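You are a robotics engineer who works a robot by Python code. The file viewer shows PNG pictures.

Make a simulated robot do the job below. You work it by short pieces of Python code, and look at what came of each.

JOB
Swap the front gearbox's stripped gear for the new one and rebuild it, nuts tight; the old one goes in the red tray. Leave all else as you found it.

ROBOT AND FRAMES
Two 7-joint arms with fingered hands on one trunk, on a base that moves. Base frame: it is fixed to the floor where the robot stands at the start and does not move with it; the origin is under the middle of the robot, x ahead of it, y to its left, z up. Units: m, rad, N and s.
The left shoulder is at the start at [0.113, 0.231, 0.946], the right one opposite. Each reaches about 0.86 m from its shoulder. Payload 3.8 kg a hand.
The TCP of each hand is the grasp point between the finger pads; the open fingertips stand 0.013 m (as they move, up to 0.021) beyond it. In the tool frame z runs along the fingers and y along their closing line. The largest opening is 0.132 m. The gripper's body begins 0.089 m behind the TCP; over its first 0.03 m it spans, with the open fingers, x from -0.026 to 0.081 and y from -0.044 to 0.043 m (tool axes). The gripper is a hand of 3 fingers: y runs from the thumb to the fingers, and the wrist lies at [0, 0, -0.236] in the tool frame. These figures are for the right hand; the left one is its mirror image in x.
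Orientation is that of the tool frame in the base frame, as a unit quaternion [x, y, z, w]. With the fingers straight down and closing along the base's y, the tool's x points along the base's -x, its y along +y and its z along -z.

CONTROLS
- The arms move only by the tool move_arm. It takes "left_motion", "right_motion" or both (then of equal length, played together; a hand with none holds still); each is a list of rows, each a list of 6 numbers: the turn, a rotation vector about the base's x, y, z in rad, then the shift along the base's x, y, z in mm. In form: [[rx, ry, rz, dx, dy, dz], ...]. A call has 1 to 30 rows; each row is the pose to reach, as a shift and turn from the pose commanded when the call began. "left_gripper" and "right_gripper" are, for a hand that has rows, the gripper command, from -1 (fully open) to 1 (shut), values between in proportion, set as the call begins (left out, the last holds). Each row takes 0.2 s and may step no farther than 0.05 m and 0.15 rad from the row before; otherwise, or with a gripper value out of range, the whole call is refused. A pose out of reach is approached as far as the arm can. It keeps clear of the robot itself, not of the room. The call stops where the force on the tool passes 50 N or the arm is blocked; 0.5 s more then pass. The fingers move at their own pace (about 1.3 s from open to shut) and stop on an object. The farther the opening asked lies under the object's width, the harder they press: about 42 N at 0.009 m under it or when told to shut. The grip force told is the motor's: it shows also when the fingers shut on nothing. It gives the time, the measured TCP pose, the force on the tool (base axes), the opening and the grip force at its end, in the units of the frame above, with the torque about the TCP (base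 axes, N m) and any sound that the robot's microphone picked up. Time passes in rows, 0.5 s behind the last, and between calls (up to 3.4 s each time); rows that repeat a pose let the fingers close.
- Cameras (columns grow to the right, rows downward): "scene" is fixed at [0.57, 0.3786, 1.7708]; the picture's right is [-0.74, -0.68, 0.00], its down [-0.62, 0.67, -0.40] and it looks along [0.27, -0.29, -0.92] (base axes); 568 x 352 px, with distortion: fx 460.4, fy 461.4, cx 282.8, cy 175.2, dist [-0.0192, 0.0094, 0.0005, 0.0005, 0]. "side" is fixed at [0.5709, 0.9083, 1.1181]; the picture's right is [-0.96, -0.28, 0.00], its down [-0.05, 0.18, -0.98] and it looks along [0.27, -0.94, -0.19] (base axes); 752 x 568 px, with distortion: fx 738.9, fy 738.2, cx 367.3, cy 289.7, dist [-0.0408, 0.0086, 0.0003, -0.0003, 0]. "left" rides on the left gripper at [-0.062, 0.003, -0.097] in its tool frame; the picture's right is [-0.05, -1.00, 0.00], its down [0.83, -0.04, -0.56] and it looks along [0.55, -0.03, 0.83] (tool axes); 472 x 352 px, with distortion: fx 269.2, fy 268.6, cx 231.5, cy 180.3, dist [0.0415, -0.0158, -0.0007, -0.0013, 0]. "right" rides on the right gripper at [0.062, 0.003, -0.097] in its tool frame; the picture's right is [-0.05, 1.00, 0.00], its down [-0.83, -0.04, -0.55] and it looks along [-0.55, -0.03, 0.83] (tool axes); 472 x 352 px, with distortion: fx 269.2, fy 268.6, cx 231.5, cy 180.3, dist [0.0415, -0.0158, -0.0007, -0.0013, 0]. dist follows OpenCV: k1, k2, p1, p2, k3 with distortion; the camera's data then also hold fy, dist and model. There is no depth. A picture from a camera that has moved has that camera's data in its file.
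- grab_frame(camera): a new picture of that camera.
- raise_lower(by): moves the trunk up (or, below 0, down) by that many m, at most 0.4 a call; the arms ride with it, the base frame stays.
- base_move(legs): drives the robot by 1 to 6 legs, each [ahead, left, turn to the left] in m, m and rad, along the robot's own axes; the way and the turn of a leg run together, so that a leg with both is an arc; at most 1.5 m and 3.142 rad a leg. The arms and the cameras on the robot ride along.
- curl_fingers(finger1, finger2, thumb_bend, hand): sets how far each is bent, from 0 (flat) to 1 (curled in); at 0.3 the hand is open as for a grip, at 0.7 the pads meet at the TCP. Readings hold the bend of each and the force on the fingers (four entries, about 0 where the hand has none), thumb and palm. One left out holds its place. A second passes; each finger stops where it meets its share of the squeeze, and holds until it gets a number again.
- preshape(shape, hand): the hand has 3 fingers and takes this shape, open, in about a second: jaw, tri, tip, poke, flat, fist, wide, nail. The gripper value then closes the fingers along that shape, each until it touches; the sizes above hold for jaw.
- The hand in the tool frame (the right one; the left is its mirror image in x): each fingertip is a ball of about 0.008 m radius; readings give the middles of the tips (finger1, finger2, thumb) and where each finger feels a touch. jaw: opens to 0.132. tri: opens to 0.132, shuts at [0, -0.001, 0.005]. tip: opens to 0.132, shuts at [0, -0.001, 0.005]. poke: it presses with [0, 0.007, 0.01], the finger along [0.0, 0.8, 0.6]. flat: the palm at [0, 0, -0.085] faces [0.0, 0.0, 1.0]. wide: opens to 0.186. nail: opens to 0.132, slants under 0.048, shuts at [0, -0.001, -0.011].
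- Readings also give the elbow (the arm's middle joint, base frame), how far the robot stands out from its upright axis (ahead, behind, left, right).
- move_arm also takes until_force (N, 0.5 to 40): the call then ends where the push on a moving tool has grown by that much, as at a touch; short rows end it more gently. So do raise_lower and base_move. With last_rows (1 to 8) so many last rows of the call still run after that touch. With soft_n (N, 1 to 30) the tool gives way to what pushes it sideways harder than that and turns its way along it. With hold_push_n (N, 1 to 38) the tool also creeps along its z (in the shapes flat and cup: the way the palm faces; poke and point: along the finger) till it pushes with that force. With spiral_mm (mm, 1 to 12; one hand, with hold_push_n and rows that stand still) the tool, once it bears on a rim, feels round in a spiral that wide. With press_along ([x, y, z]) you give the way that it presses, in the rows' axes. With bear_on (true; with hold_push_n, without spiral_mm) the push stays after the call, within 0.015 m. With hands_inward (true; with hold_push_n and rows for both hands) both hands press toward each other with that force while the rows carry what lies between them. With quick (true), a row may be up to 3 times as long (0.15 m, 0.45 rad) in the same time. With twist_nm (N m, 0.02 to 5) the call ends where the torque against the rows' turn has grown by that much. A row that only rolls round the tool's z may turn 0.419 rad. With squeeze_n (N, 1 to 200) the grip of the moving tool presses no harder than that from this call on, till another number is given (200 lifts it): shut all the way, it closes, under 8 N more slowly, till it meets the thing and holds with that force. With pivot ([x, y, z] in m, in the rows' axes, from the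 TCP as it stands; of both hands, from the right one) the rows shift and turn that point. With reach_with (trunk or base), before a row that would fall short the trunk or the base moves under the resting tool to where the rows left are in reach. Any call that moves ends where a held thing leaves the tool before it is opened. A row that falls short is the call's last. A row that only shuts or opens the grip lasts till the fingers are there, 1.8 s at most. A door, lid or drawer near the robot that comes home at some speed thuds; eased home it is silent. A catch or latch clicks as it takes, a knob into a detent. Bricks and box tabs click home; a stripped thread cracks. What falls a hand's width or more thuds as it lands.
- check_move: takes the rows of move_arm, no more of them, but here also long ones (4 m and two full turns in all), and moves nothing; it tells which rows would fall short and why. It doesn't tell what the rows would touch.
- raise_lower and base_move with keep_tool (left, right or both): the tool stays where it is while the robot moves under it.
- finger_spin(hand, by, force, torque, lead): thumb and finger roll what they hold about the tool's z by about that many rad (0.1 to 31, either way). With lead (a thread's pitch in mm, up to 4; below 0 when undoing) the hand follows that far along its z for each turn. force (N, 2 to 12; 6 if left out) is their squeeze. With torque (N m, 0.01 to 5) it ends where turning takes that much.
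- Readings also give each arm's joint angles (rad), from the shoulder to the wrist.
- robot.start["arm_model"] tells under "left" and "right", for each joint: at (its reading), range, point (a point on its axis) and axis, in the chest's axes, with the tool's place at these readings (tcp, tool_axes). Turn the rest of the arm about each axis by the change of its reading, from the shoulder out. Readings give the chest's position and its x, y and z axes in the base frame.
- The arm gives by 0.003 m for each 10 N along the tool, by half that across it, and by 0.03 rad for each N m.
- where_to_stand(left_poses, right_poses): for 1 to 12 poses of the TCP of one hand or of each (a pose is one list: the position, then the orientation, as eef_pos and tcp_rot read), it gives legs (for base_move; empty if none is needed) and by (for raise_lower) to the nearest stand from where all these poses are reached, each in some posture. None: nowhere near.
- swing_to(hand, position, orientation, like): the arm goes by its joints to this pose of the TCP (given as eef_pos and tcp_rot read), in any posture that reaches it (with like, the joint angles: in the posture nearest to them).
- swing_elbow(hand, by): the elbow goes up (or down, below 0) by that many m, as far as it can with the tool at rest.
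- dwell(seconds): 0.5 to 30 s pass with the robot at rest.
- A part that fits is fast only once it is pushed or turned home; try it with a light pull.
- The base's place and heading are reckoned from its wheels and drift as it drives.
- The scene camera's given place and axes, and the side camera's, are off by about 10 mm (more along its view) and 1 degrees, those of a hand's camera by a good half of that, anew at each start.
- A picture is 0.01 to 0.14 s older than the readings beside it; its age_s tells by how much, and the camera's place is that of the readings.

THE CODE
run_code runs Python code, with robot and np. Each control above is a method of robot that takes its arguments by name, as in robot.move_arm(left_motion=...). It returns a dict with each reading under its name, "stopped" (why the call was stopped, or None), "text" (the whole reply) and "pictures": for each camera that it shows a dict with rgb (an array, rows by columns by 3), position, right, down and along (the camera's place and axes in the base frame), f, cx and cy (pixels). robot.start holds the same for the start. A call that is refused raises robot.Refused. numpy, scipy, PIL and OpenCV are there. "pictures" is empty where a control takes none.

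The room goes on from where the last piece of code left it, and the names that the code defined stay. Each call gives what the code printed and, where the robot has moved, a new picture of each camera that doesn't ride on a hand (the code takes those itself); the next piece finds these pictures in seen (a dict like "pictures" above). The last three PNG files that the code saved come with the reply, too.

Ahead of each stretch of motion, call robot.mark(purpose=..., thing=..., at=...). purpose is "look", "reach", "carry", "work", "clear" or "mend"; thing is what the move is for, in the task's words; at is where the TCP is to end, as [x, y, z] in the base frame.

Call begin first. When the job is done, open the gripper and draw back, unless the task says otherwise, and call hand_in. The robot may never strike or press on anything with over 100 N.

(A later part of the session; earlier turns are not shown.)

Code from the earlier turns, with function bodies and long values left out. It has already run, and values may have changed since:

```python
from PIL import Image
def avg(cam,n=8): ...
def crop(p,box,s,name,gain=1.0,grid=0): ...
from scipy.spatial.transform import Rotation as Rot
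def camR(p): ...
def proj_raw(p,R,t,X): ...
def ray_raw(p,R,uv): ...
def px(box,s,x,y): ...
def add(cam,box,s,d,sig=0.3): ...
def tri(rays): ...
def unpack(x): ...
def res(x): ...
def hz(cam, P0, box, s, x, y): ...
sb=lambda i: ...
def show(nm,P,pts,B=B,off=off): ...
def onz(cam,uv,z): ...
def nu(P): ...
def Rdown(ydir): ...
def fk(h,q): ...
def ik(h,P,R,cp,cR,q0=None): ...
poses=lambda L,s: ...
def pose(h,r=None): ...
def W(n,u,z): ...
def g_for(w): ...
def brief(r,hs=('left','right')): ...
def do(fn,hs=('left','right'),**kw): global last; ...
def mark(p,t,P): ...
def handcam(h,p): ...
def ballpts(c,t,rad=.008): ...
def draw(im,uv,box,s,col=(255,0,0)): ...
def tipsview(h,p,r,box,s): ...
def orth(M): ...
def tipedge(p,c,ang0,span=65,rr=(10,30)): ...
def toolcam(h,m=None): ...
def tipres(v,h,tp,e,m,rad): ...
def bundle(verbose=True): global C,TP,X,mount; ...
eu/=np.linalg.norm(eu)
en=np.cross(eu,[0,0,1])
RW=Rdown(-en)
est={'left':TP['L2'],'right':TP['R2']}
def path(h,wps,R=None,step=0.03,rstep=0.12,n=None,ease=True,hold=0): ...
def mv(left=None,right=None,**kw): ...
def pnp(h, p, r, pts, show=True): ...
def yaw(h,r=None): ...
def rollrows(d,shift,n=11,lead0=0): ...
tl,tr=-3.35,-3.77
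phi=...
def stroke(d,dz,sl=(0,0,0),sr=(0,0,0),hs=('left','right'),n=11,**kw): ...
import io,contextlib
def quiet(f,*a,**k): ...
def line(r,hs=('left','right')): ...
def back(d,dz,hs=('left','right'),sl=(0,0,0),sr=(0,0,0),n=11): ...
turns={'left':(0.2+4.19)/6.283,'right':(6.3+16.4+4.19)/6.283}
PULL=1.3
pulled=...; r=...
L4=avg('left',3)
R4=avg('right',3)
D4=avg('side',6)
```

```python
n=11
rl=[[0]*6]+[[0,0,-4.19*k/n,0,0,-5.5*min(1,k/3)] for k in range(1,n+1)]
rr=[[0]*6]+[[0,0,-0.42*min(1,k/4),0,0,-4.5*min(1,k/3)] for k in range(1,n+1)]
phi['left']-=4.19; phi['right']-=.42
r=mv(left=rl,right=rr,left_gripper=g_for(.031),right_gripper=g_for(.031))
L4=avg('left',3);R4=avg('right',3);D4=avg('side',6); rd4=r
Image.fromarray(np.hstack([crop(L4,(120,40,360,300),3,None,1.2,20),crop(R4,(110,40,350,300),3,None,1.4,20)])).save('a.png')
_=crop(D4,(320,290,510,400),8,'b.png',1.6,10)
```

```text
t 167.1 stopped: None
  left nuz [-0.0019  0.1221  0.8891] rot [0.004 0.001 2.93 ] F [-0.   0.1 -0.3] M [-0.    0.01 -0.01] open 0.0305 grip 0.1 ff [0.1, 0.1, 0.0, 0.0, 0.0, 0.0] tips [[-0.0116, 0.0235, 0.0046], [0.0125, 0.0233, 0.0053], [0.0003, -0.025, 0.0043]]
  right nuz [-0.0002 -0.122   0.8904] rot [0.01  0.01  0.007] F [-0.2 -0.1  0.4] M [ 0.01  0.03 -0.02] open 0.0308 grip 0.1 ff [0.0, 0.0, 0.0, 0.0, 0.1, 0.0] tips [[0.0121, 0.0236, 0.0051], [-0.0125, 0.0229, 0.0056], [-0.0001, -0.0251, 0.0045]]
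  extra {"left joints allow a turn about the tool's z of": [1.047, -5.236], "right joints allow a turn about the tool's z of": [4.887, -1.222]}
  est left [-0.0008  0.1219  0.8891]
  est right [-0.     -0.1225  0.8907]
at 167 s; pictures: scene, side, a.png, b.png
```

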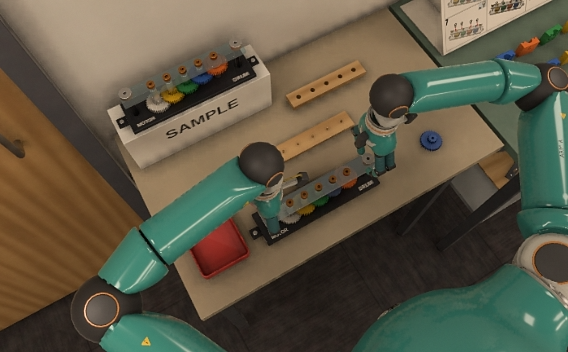

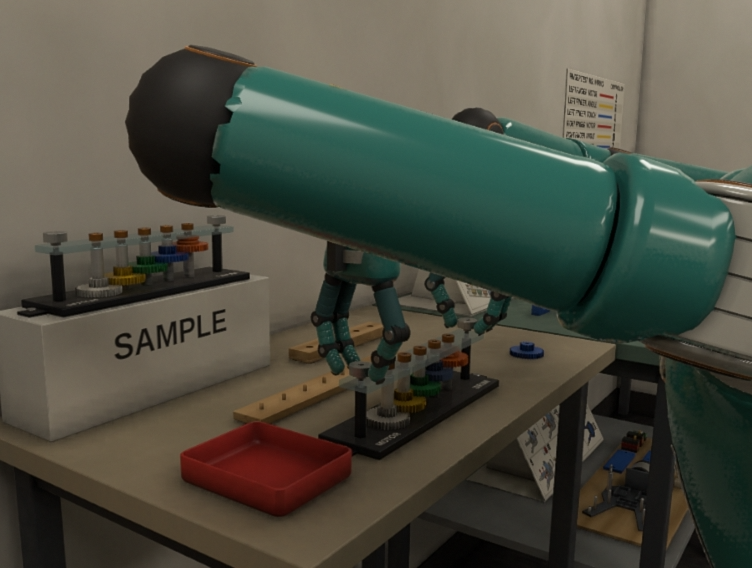

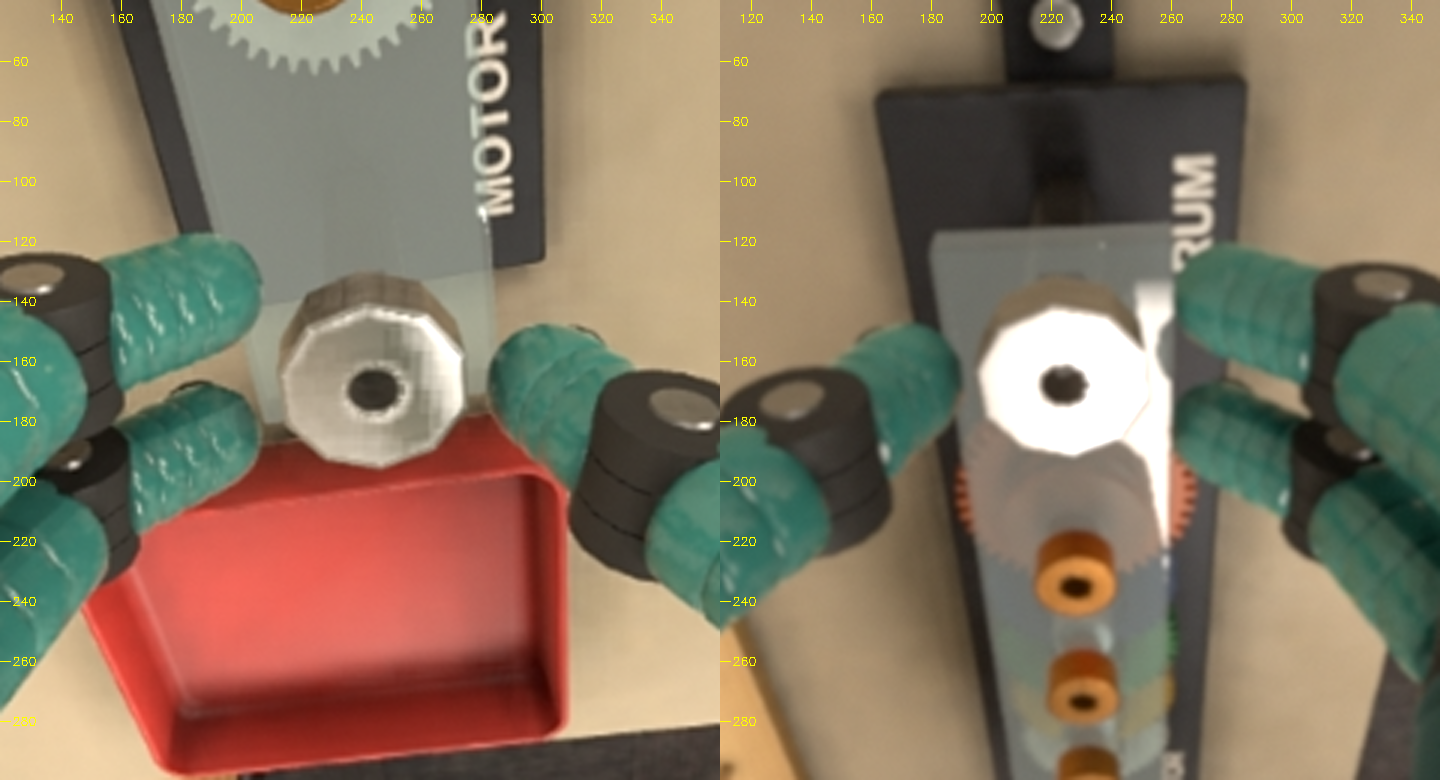

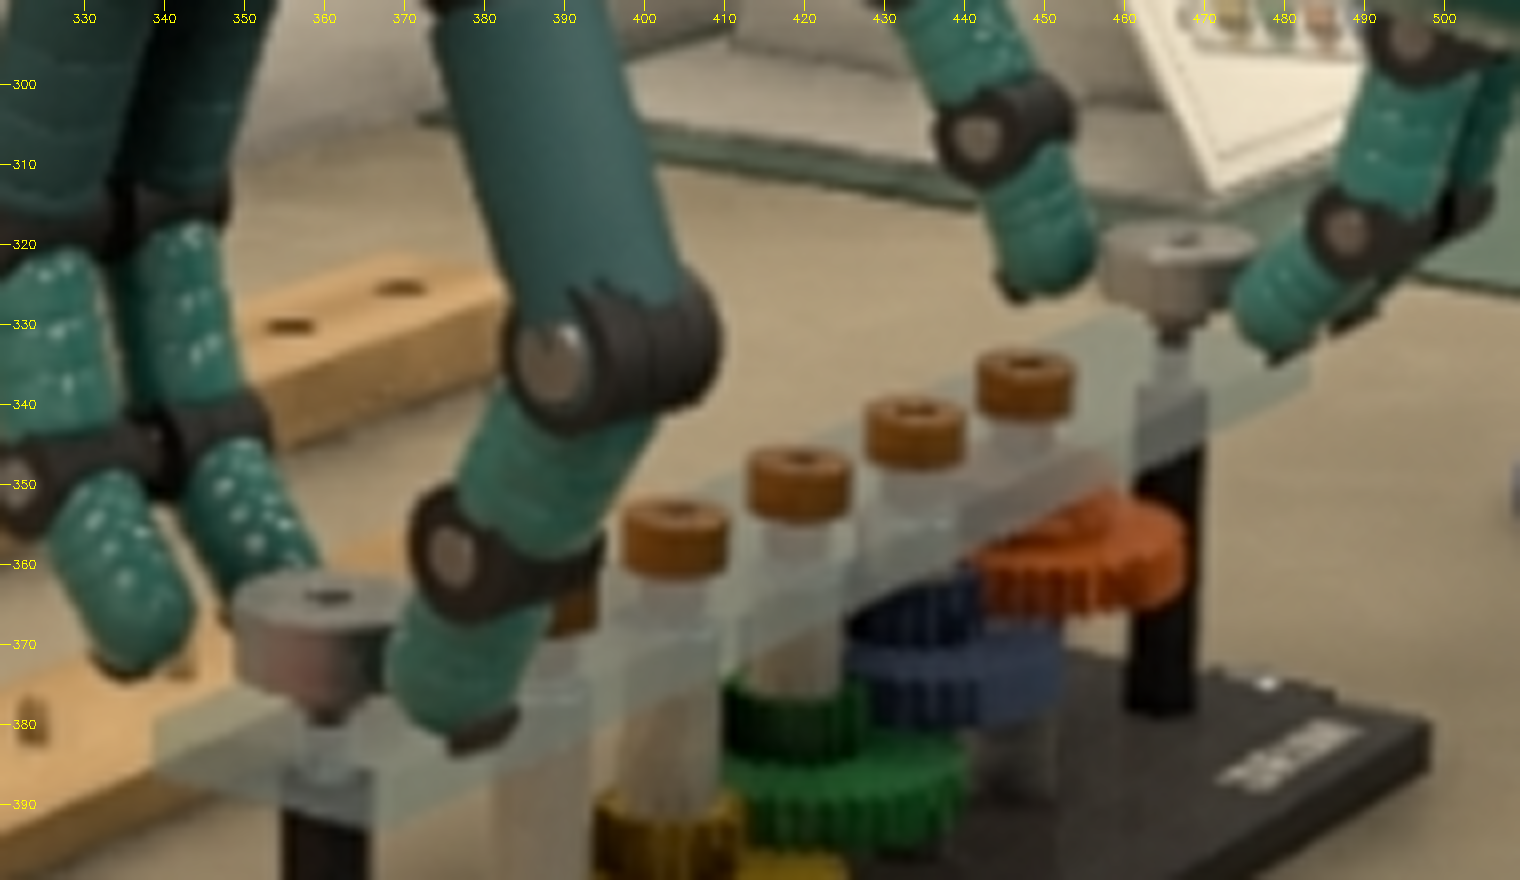

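```python
n=11; sl=0.6*en; sr=1.2*en
rl=[[0,0,0,*sl]]*2+[[0,0,4.19*k/n,sl[0],sl[1],(0.55+0.8)*k/n] for k in range(1,n+1)]
rr=[[0,0,0,*sr]]*4+[[0,0,0,sr[0],sr[1],3.5*k/9] for k in range(1,10)]
fl=lambda rows:[[float(v) for v in q] for q in rows]
phi['left']+=4.19; turns['left']+=2/3
mark('work','nuts',W(.001,-.122,.894))
r=mv(left=fl(rl),right=fl(rr),left_gripper=1,right_gripper=1,squeeze_n=10)
L4=avg('left',3);R4=avg('right',3);D4=avg('side',6); rd4=r
Image.fromarray(np.hstack([crop(L4,(120,40,360,300),3,None,1.2,20),crop(R4,(110,40,350,300),3,None,1.4,20)])).save('a.png')
_=crop(D4,(320,290,510,400),8,'b.png',1.6,10)
```

```text
t 170.2 stopped: None
  left nuz [0.0007 0.1219 0.8901] rot [-0.002  0.004  0.846] F [-2.1 -2.9 -0.7] M [-0.06 -0.01 -0.02] open 0.0168 grip 9.8 ff [5.5, 5.7, 0.0, 0.0, 7.1, 0.0] tips [[-0.0123, 0.0159, 0.0053], [0.0123, 0.0133, 0.0058], [-0.0001, -0.0179, 0.0044]]
  right nuz [ 0.0019 -0.1222  0.895 ] rot [0.01  0.01  0.007] F [ 1.4  0.6 -0.8] M [-0.   -0.02 -0.02] open 0.0159 grip 9.7 ff [4.6, 4.3, 0.0, 0.0, 9.6, 0.1] tips [[0.0122, 0.0166, 0.0053], [-0.0123, 0.0154, 0.0059], [-0.0006, -0.0177, 0.0039]]
  extra {'left_touch': [[-0.0084, 0.0097, 0.0054], [0.0077, 0.0093, 0.0059], [0.0005, -0.0127, 0.0039]], 'right_touch': [[0.0087, 0.0123, 0.0051], [-0.0067, 0.0109, 0.0052], [0.0003, -0.0112, 0.0034]], "left joints allow a turn about the tool's z of": [5.236, -1.047], "right joints allow a turn about the tool's z of": [4.887, -1.222]}
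  est left [-0.0002  0.1219  0.8905]
  est right [ 0.0012 -0.1225  0.8942]
at 170 s; pictures: scene, side, a.png, b.png
```

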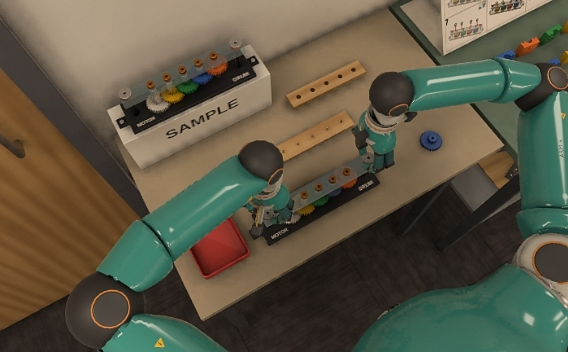

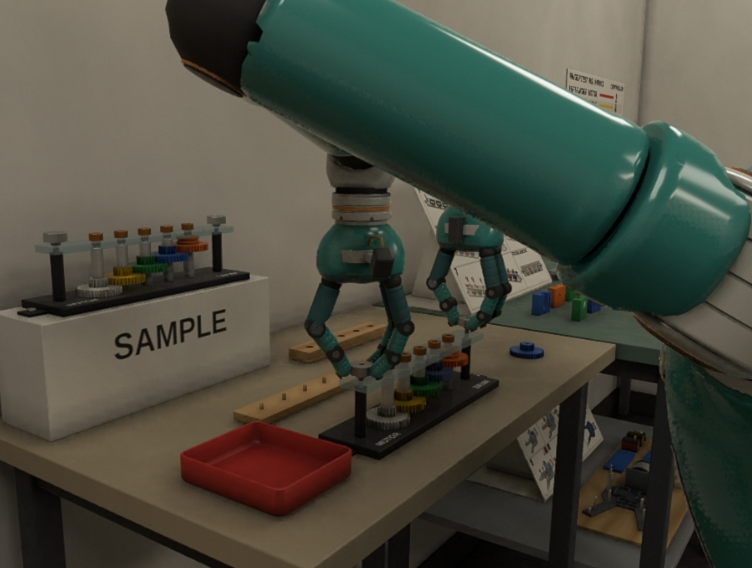

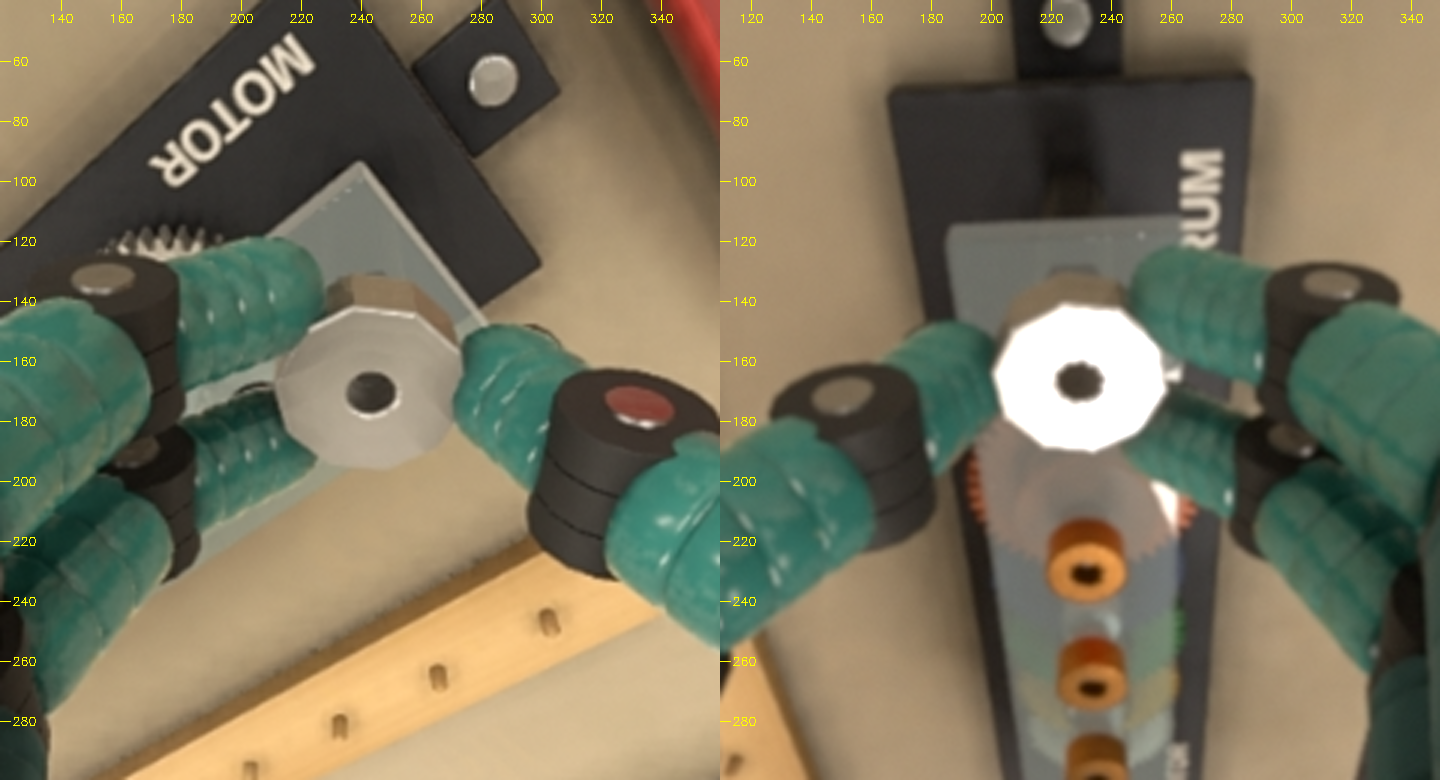

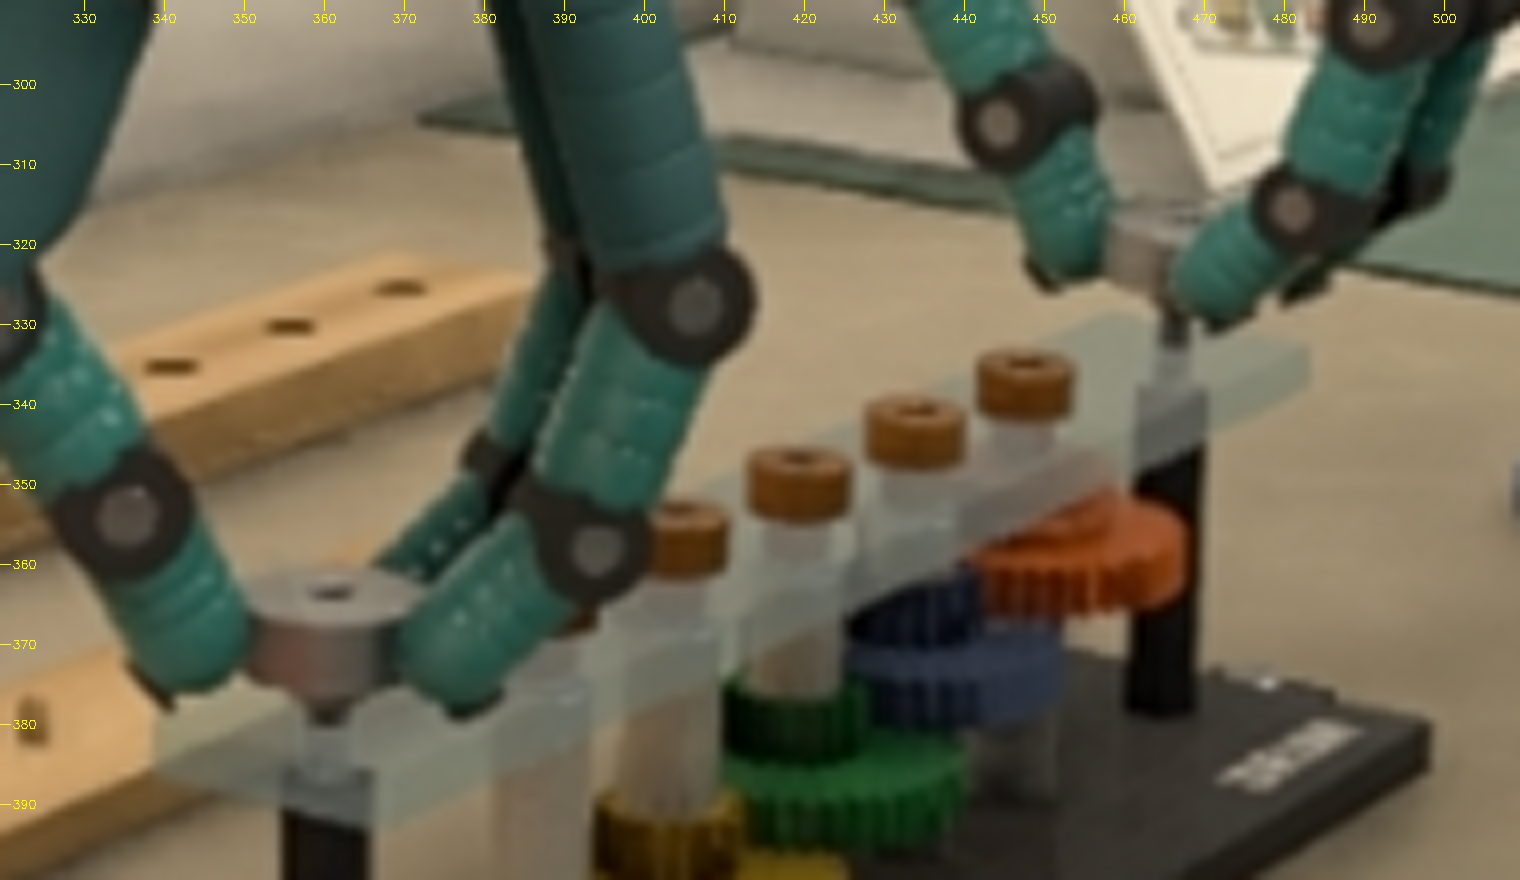

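```python
def rel(h,pts,R=None):
    P0,R0_=est[h]; n=len(pts); rv=np.zeros(3) if R is None else Rot.from_matrix(R@R0_.T).as_rotvec()
    return fl([np.r_[rv*(k+1)/n,1000*(p-P0)] for k,p in enumerate(pts)])
n=11
PD=(0.0,-0.21)
mark('carry','nut at the drum end',W(*PD,.822))
rr=rel('right',[W(.001,-.1225,z) for z in (.896,.899,.902,.906,.910)]+[W(.001,-.128,.914),W(.001,-.14,.916),W(0,-.157,.914),W(0,-.175,.908),W(0,-.192,.897),W(0,-.203,.883),W(0,-.208,.87)],RW)
rl=fl([[0]*6]+[[0,0,-4.19*k/n,0,0,-0.4*min(1,k/3)] for k in range(1,n+1)]); phi['left']-=4.19
r=mv(left=rl,right=rr,left_gripper=g_for(.031))
rr=path('right',[W(*PD,.85),W(*PD,.8215)],RW,n=8,hold=5)
rl=fl([[0]*6]*2+[[0,0,4.19*k/n,0,0,(0.55+1.0)*k/n] for k in range(1,n+1)]); phi['left']+=4.19; turns['left']+=2/3
r=mv(left=rl,right=rr,left_gripper=1,squeeze_n=10)
L4=avg('left',3);R4=avg('right',3);D4=avg('side',6); rd4=r
Image.fromarray(np.hstack([crop(L4,(120,40,360,300),3,None,1.2,20),crop(R4,(110,40,350,300),3,None,1.4,20)])).save('a.png')
_=crop(D4,(320,290,540,400),7,'b.png',1.6,10)
```

```text
t 173.0 stopped: None
  left nuz [0.0006 0.1225 0.8897] rot [-0.009  0.003  2.934] F [ 0.4 -0.3  0.3] M [-0.01  0.01 -0.01] open 0.0307 grip 0.0 ff [0.1, 0.1, 0.1, 0.1, 0.1, 0.0] tips [[-0.0112, 0.0231, 0.0055], [0.0121, 0.0243, 0.0047], [0.0002, -0.0251, 0.0043]]
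  right nuz [ 0.0001 -0.2083  0.8688] rot [-0.006 -0.001 -0.   ] F [0.1 0.4 0.2] M [-0.    0.01 -0.02] open 0.0157 grip 10.3 ff [5.1, 4.6, 0.1, 0.1, 9.1, 0.0] tips [[0.0122, 0.0166, 0.0053], [-0.0123, 0.0154, 0.0059], [0.0003, -0.0166, 0.0041]]
  extra {'right_touch': [[0.0096, 0.0125, 0.0047], [-0.0076, 0.0114, 0.0049], [0.0002, -0.0116, 0.0041]], "left joints allow a turn about the tool's z of": [1.047, -5.236], "right joints allow a turn about the tool's z of": [5.061, -0.873]}
  est left [-0.0002  0.1219  0.8901]
  est right [-0.    -0.208  0.87 ]
t 176.1 stopped: None
  left nuz [0.0008 0.1223 0.8901] rot [-0.001  0.006  0.846] F [-1.1 -3.6 -1.4] M [-0.05  0.03  0.  ] open 0.018 grip 9.9 ff [5.6, 5.7, 0.0, 0.0, 6.5, 0.0] tips [[-0.0115, 0.0147, 0.0048], [0.0119, 0.0149, 0.0053], [-0.0001, -0.0187, 0.004]]
  right nuz [ 0.0009 -0.2093  0.8218] rot [-0.006 -0.001 -0.   ] F [-0.1 -0.8  0. ] M [ 0.   -0.04  0.01] open 0.0159 grip 10.2 ff [5.3, 4.6, 0.0, 0.0, 9.2, 0.0] tips [[0.0122, 0.0166, 0.0053], [-0.0123, 0.0154, 0.0059], [0.0003, -0.0166, 0.0041]]
  extra {'left_touch': [[-0.008, 0.0111, 0.0047], [0.009, 0.0094, 0.0048], [-0.0007, -0.0121, 0.0035]], 'right_touch': [[0.0087, 0.0119, 0.0051], [-0.0073, 0.0111, 0.0052], [-0.0001, -0.0113, 0.0025]], "left joints allow a turn about the tool's z of": [5.236, -1.047], "right joints allow a turn about the tool's z of": [4.887, -0.873]}
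  est left [-0.0002  0.1219  0.8916]
  est right [-0.     -0.21    0.8215]
at 176 s; pictures: scene, side, a.png, b.png
```

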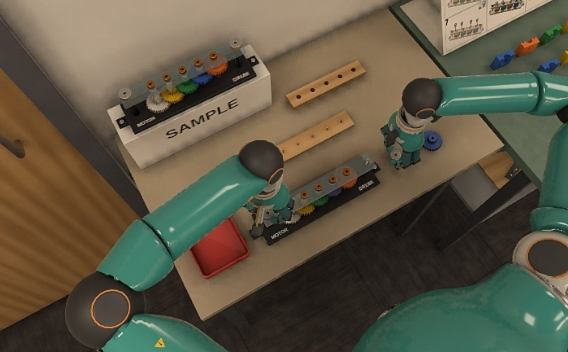

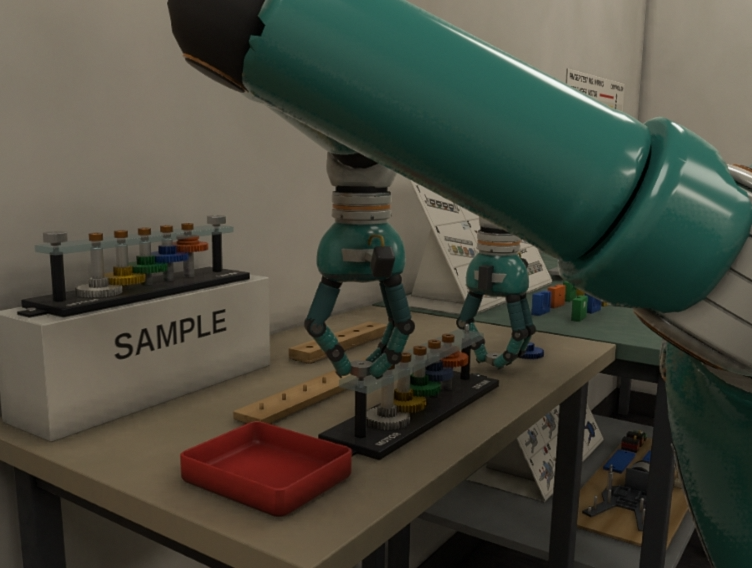

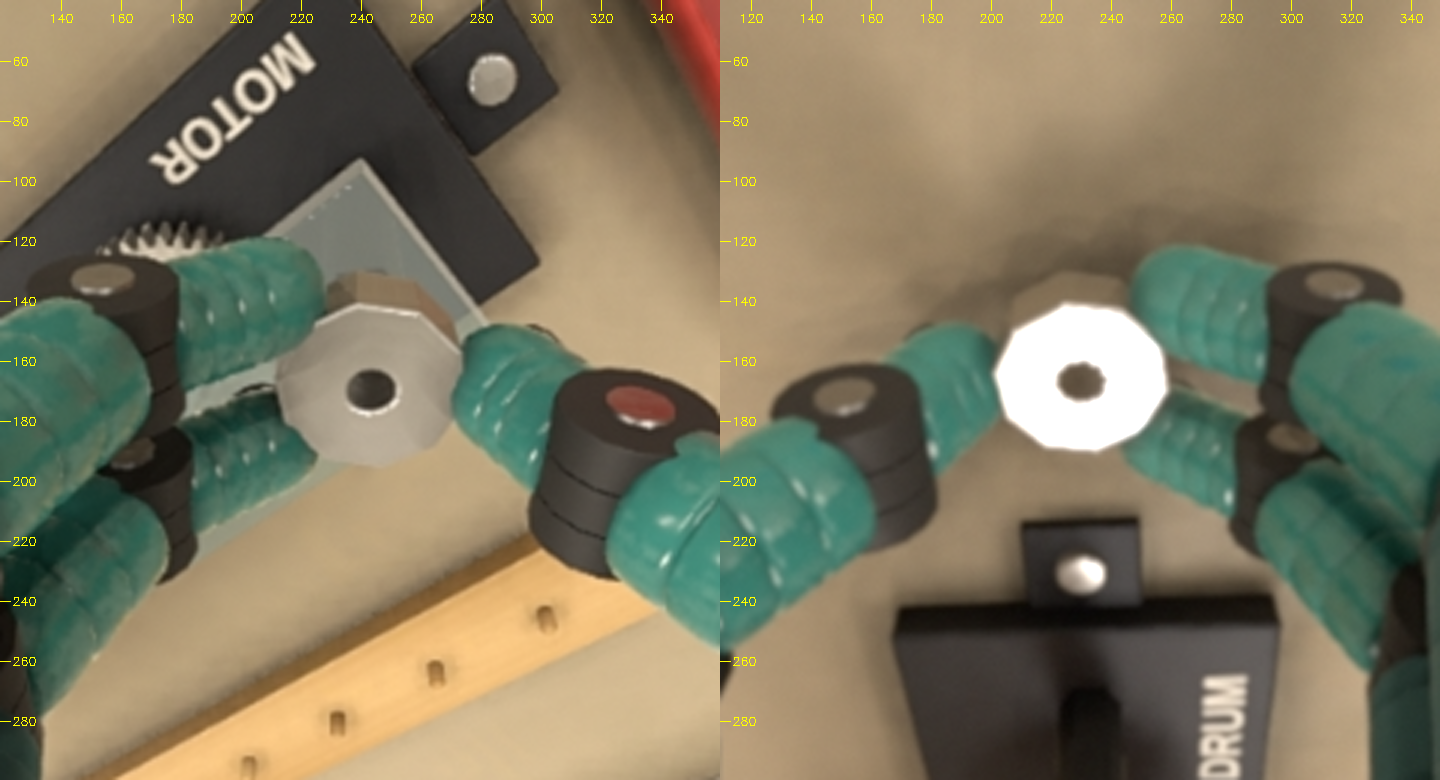

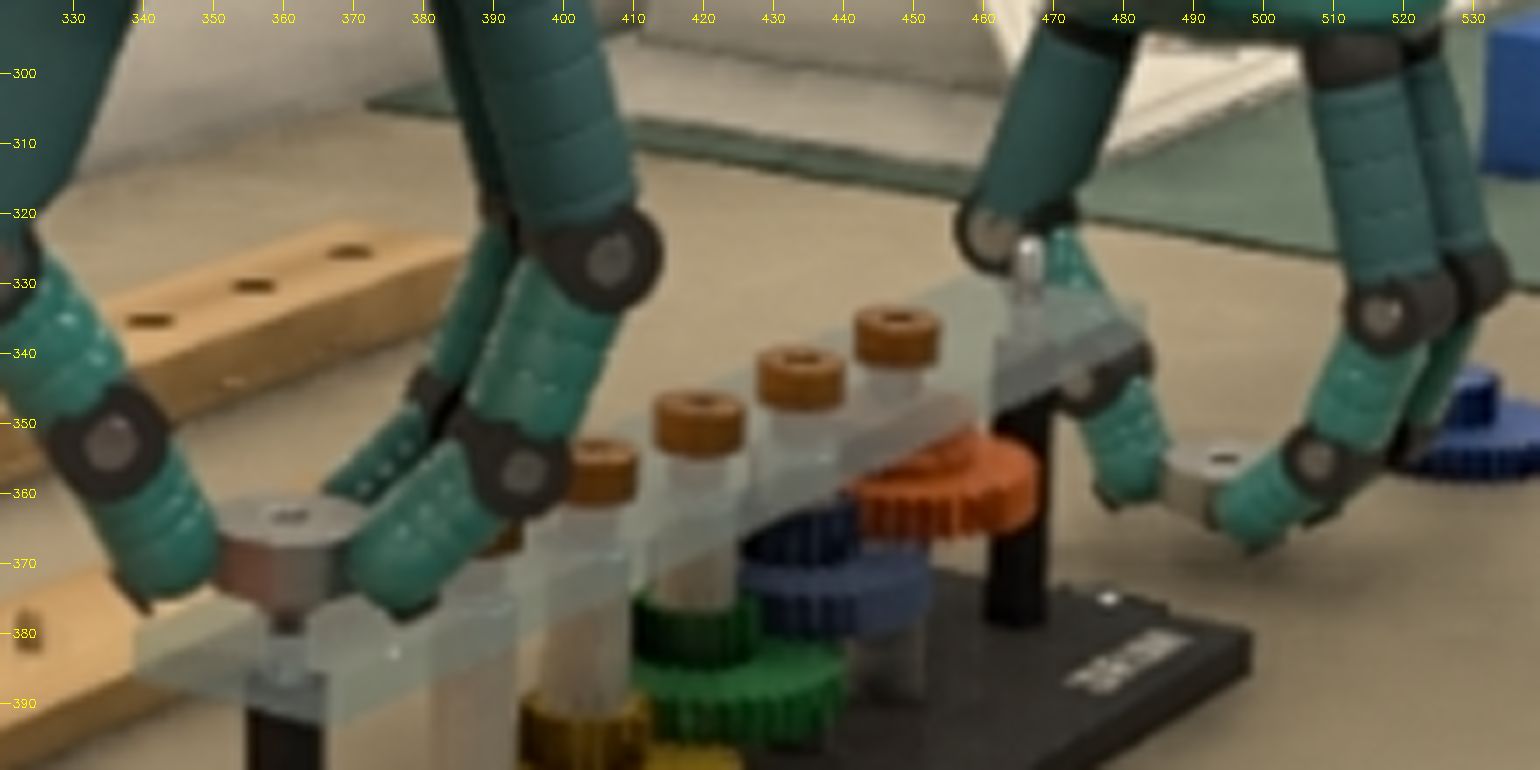

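```python
mark('carry','nut at the drum end',W(*PD,.815))
r=mv(right=fl([[0,0,0,0,0,-2*k] for k in range(1,6)]),until_force=2.0)
print(r.get('right_touch'))
```

```text
t 177.6 stopped: stopped in row 5 (right hand): the force on the tool changed by as much as was asked; the commanded pose now lies on the row's line, as far along as the tool got
  right nuz [ 0.0003 -0.2074  0.8154] rot [-0.006 -0.001 -0.   ] F [-0.1 -0.1 -0.1] M [ 0.02 -0.    0.02] open 0.0163 grip 10.1 ff [5.3, 5.3, 0.0, 0.0, 9.7, 0.0] tips [[0.0122, 0.0166, 0.0053], [-0.0117, 0.0151, 0.0057], [0.0003, -0.0166, 0.0041]]
  extra {'left_touch': [[-0.0083, 0.0111, 0.006], [0.0093, 0.0082, 0.0051], [-0.0014, -0.012, 0.0035]], 'right_touch': [[0.0088, 0.012, 0.0051], [-0.0079, 0.0109, 0.0057], [-0.0006, -0.0111, 0.0048]], "right joints allow a turn about the tool's z of": [4.887, -0.873], 'stopped in row 5 (right hand)': "the force on the tool changed by as much as was asked; the commanded pose now lies on the row's line, as far along as the tool got"}
  est from reading
  est right [ 0.0003 -0.2074  0.8154]
[[0.0088, 0.012, 0.0051], [-0.0079, 0.0109, 0.0057], [-0.0006, -0.0111, 0.0048]]
at 178 s; pictures: scene, side
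```

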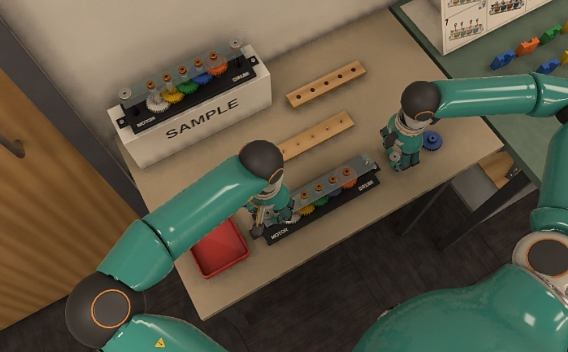

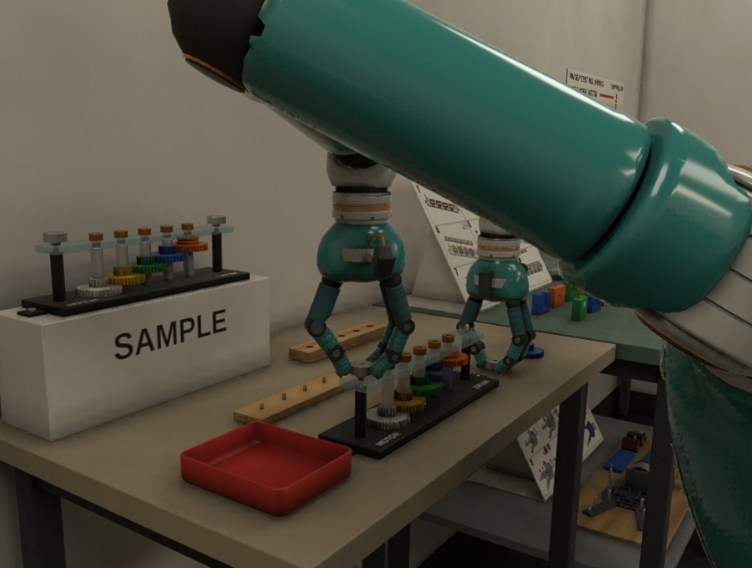

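```python
nutD_park=est['right'][0].copy()
n=11
mark('clear','nut at the drum end',W(0,-.208,.90))
rr=[[0.]*6]*3+path('right',[W(0.0003,-.208,.84),W(0,-.208,.90)],RW,n=9)
rl=fl([[0]*6]+[[0,0,-4.19*k/n,0,0,-0.5*min(1,k/3)] for k in range(1,n+1)]); phi['left']-=4.19
r=mv(left=rl,right=rr,left_gripper=g_for(.031),right_gripper=g_for(.045))
mark('work','nut at the motor end',W(0,.122,.893))
rl=fl([[0]*6]*2+[[0,0,4.19*k/n,0,0,(0.55+1.6)*k/n] for k in range(1,n+1)]); rl+=rl[-1:]*2; phi['left']+=4.19; turns['left']+=2/3
r=mv(left=rl,left_gripper=1,squeeze_n=10)
L4=avg('left',3);R4=avg('right',3);D4=avg('side',6); rd4=r
Image.fromarray(np.hstack([crop(L4,(120,40,360,300),3,None,1.2,20),crop(R4,(110,40,350,300),3,None,1.4,20)])).save('a.png')
_=crop(D4,(320,290,540,400),7,'b.png',1.6,10)
```

```text
t 181.3 stopped: None
  left nuz [0.0018 0.1225 0.8899] rot [-0.007  0.005  2.933] F [-0.3 -0.8 -0.2] M [ 0.01 -0.02  0.02] open 0.0309 grip 0.0 ff [0.0, 0.1, 0.0, 0.1, 0.0, 0.2] tips [[-0.0117, 0.0225, 0.0044], [0.0119, 0.0245, 0.0054], [-0.0005, -0.0244, 0.0038]]
  right nuz [-0.0003 -0.2101  0.8992] rot [ 0.007 -0.    -0.   ] F [ 0.3 -0.1 -0.4] M [-0.01  0.01 -0.01] open 0.0455 grip 0.1 ff [0.1, 0.0, 0.1, 0.1, 0.0, 0.0] tips [[0.0122, 0.0304, 0.0054], [-0.0122, 0.0315, 0.0054], [0.0011, -0.0327, 0.0039]]
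  extra {"left joints allow a turn about the tool's z of": [1.047, -5.061], "right joints allow a turn about the tool's z of": [5.061, -0.873]}
  est left [-0.0002  0.1219  0.8911]
  est right [-0.    -0.208  0.9  ]
t 185.1 stopped: None
  left nuz [0.0005 0.1211 0.8931] rot [-0.005  0.011  0.853] F [-1.6 -0.7  0.2] M [ 0.01  0.03 -0.01] open 0.0165 grip 9.4 ff [5.5, 5.7, 0.0, 0.0, 7.6, 0.0] tips [[-0.0127, 0.0139, 0.0053], [0.0124, 0.0126, 0.0055], [-0.0003, -0.0203, 0.0038]]
  extra {'left_mean force': [-1.04, 0.11, -0.06], 'left_touch': [[-0.0086, 0.0094, 0.0054], [0.0082, 0.0086, 0.004], [0.0012, -0.0131, 0.0037]], 'right_mean force': [-0.03, -0.27, 0.0], "left joints allow a turn about the tool's z of": [5.236, -1.047]}
  est left [-0.0002  0.1219  0.8933]
at 185 s; pictures: scene, side, a.png, b.png
```

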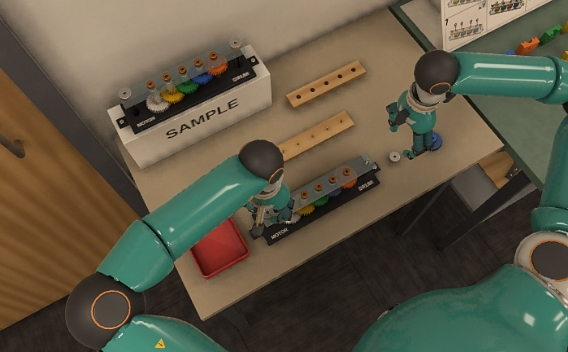

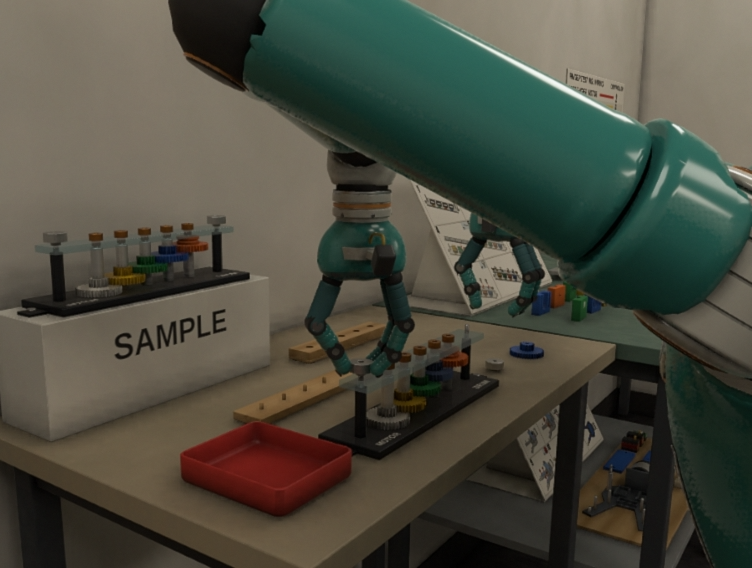

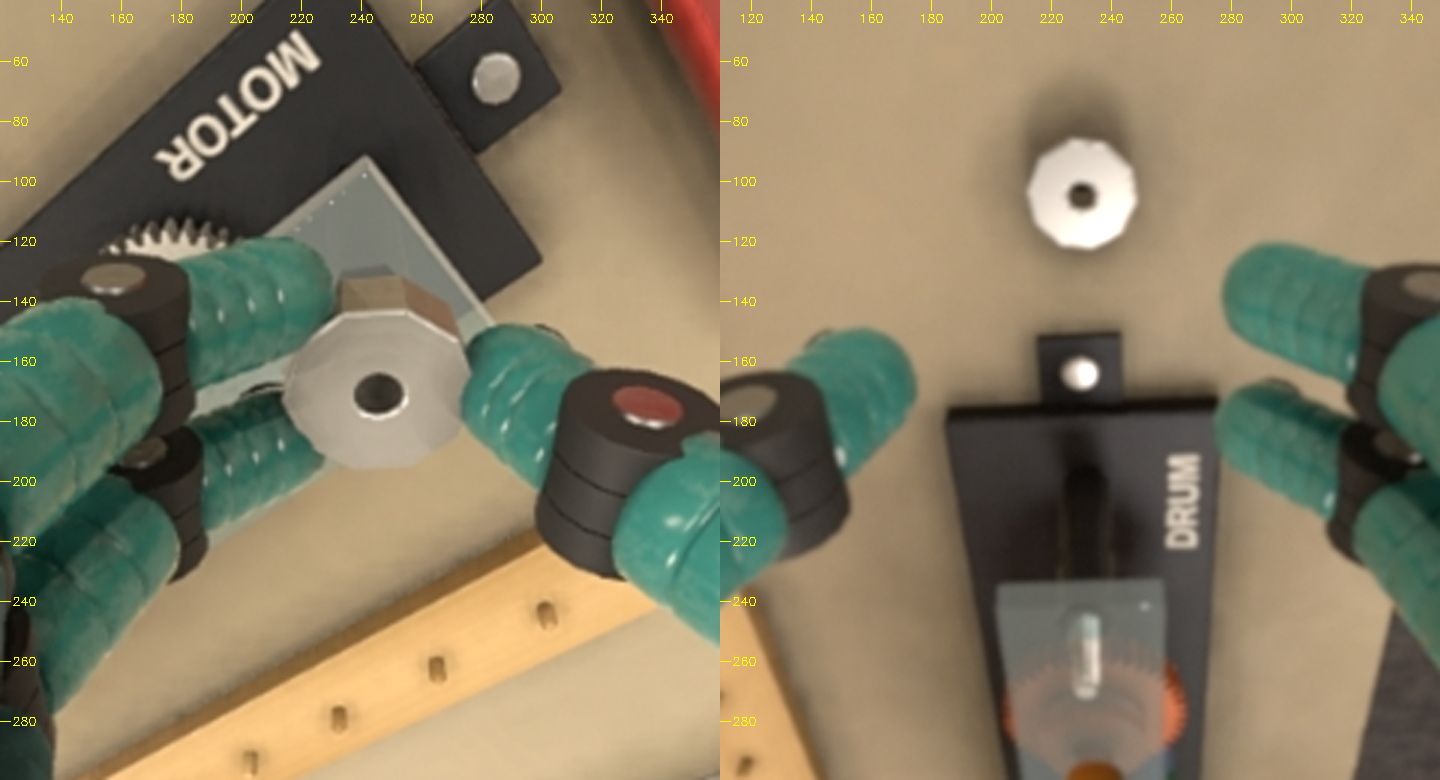

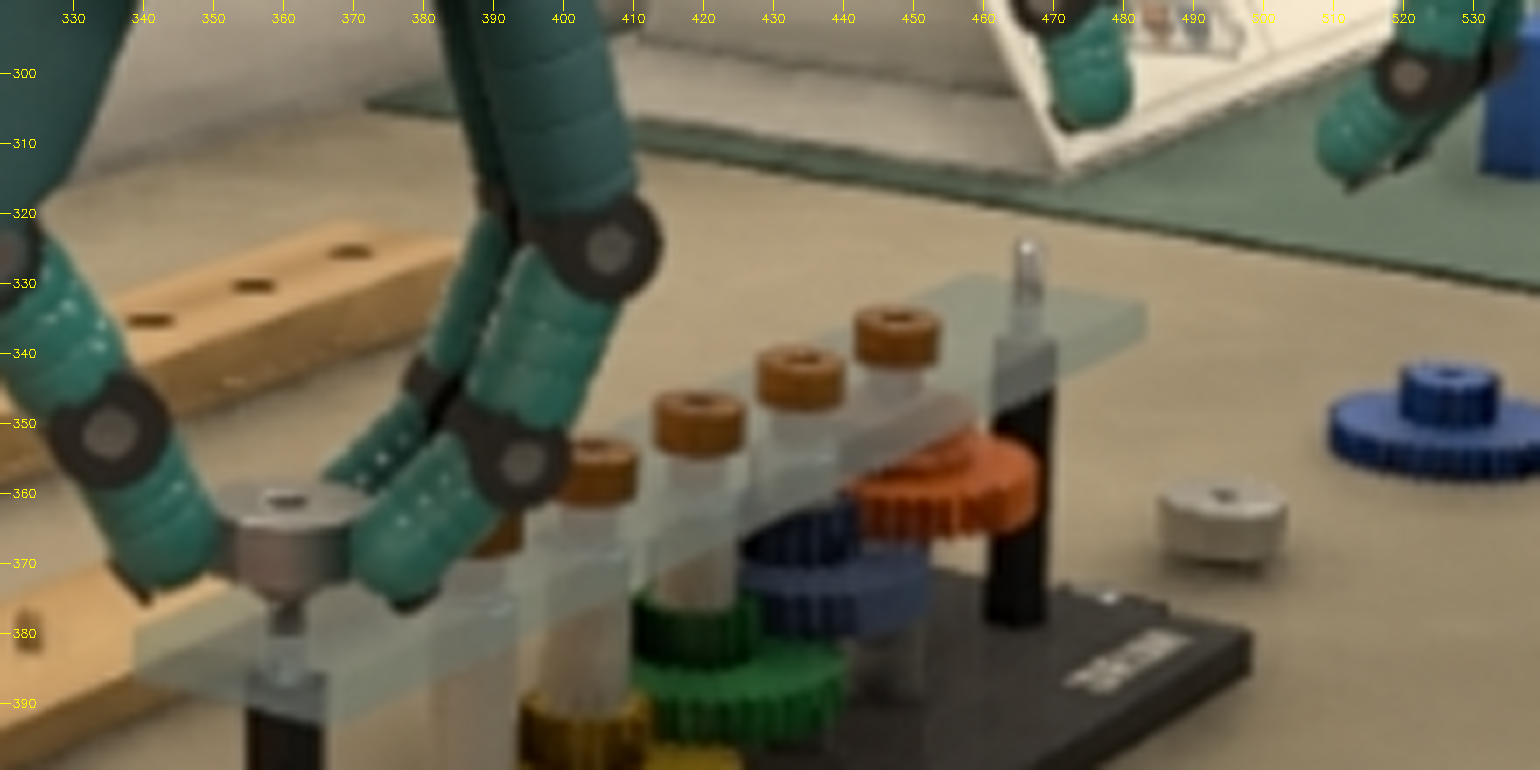

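```python
PM=(0.15,0.21)
mark('carry','nut at the motor end',W(*PM,.815))
rl=rel('left',[W(0,.1219,z) for z in (.895,.898,.902,.907)])
P0,R0_=est['left']; rv=Rot.from_matrix(RW@R0_.T).as_rotvec()
pts=[W(.003,.124,.913),W(.015,.131,.918),W(.035,.143,.92),W(.06,.158,.917),W(.088,.174,.909),W(.113,.189,.896),W(.133,.2,.879),W(.145,.207,.86),W(.15,.21,.842),W(.15,.21,.828),W(.15,.21,.821)]
rl+=fl([np.r_[rv*min(1,(k+1)/8),1000*(p-P0)] for k,p in enumerate(pts)])
r=mv(left=rl); phi['left']=0
r=mv(left=fl([[0,0,0,0,0,-2*k] for k in range(1,6)]),until_force=2.0)
L4=avg('left',3)
_=crop(L4,(0,0,472,352),3,'a.png',1.2,20)
```

```text
t 188.4 stopped: None
  left nuz [0.1507 0.2097 0.8192] rot [0.001 0.002 0.007] F [-0.3 -0.3 -0.5] M [0.01 0.   0.02] open 0.0168 grip 9.9 ff [4.5, 4.9, 0.1, 0.1, 8.1, 0.0] tips [[-0.0118, 0.0128, 0.0049], [0.0117, 0.0115, 0.0053], [0.0003, -0.0209, 0.0038]]
  extra {'left_touch': [[-0.0095, 0.0084, 0.0048], [0.0079, 0.0076, 0.005], [0.0006, -0.0138, 0.0042]], "left joints allow a turn about the tool's z of": [3.84, -2.269]}
  est left [0.15  0.21  0.821]
t 189.9 stopped: stopped in row 5 (left hand): the force on the tool changed by as much as was asked; the commanded pose now lies on the row's line, as far along as the tool got
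  left nuz [0.1507 0.2102 0.8153] rot [0.001 0.002 0.007] F [ 0.3 -0.8  0.3] M [-0.05 -0.02 -0.01] open 0.017 grip 10.1 ff [4.5, 5.2, 0.0, 0.0, 8.8, 0.1] tips [[-0.0118, 0.0128, 0.0049], [0.0117, 0.0115, 0.0053], [0.0003, -0.0209, 0.0038]]
  extra {'left_touch': [[-0.0087, 0.0082, 0.0046], [0.0082, 0.0085, 0.005], [0.0017, -0.0145, 0.0042]], "left joints allow a turn about the tool's z of": [3.84, -2.269], 'stopped in row 5 (left hand)': "the force on the tool changed by as much as was asked; the commanded pose now lies on the row's line, as far along as the tool got"}
  est from reading
  est left [0.1507 0.2102 0.8153]
at 190 s; pictures: scene, side, a.png
```

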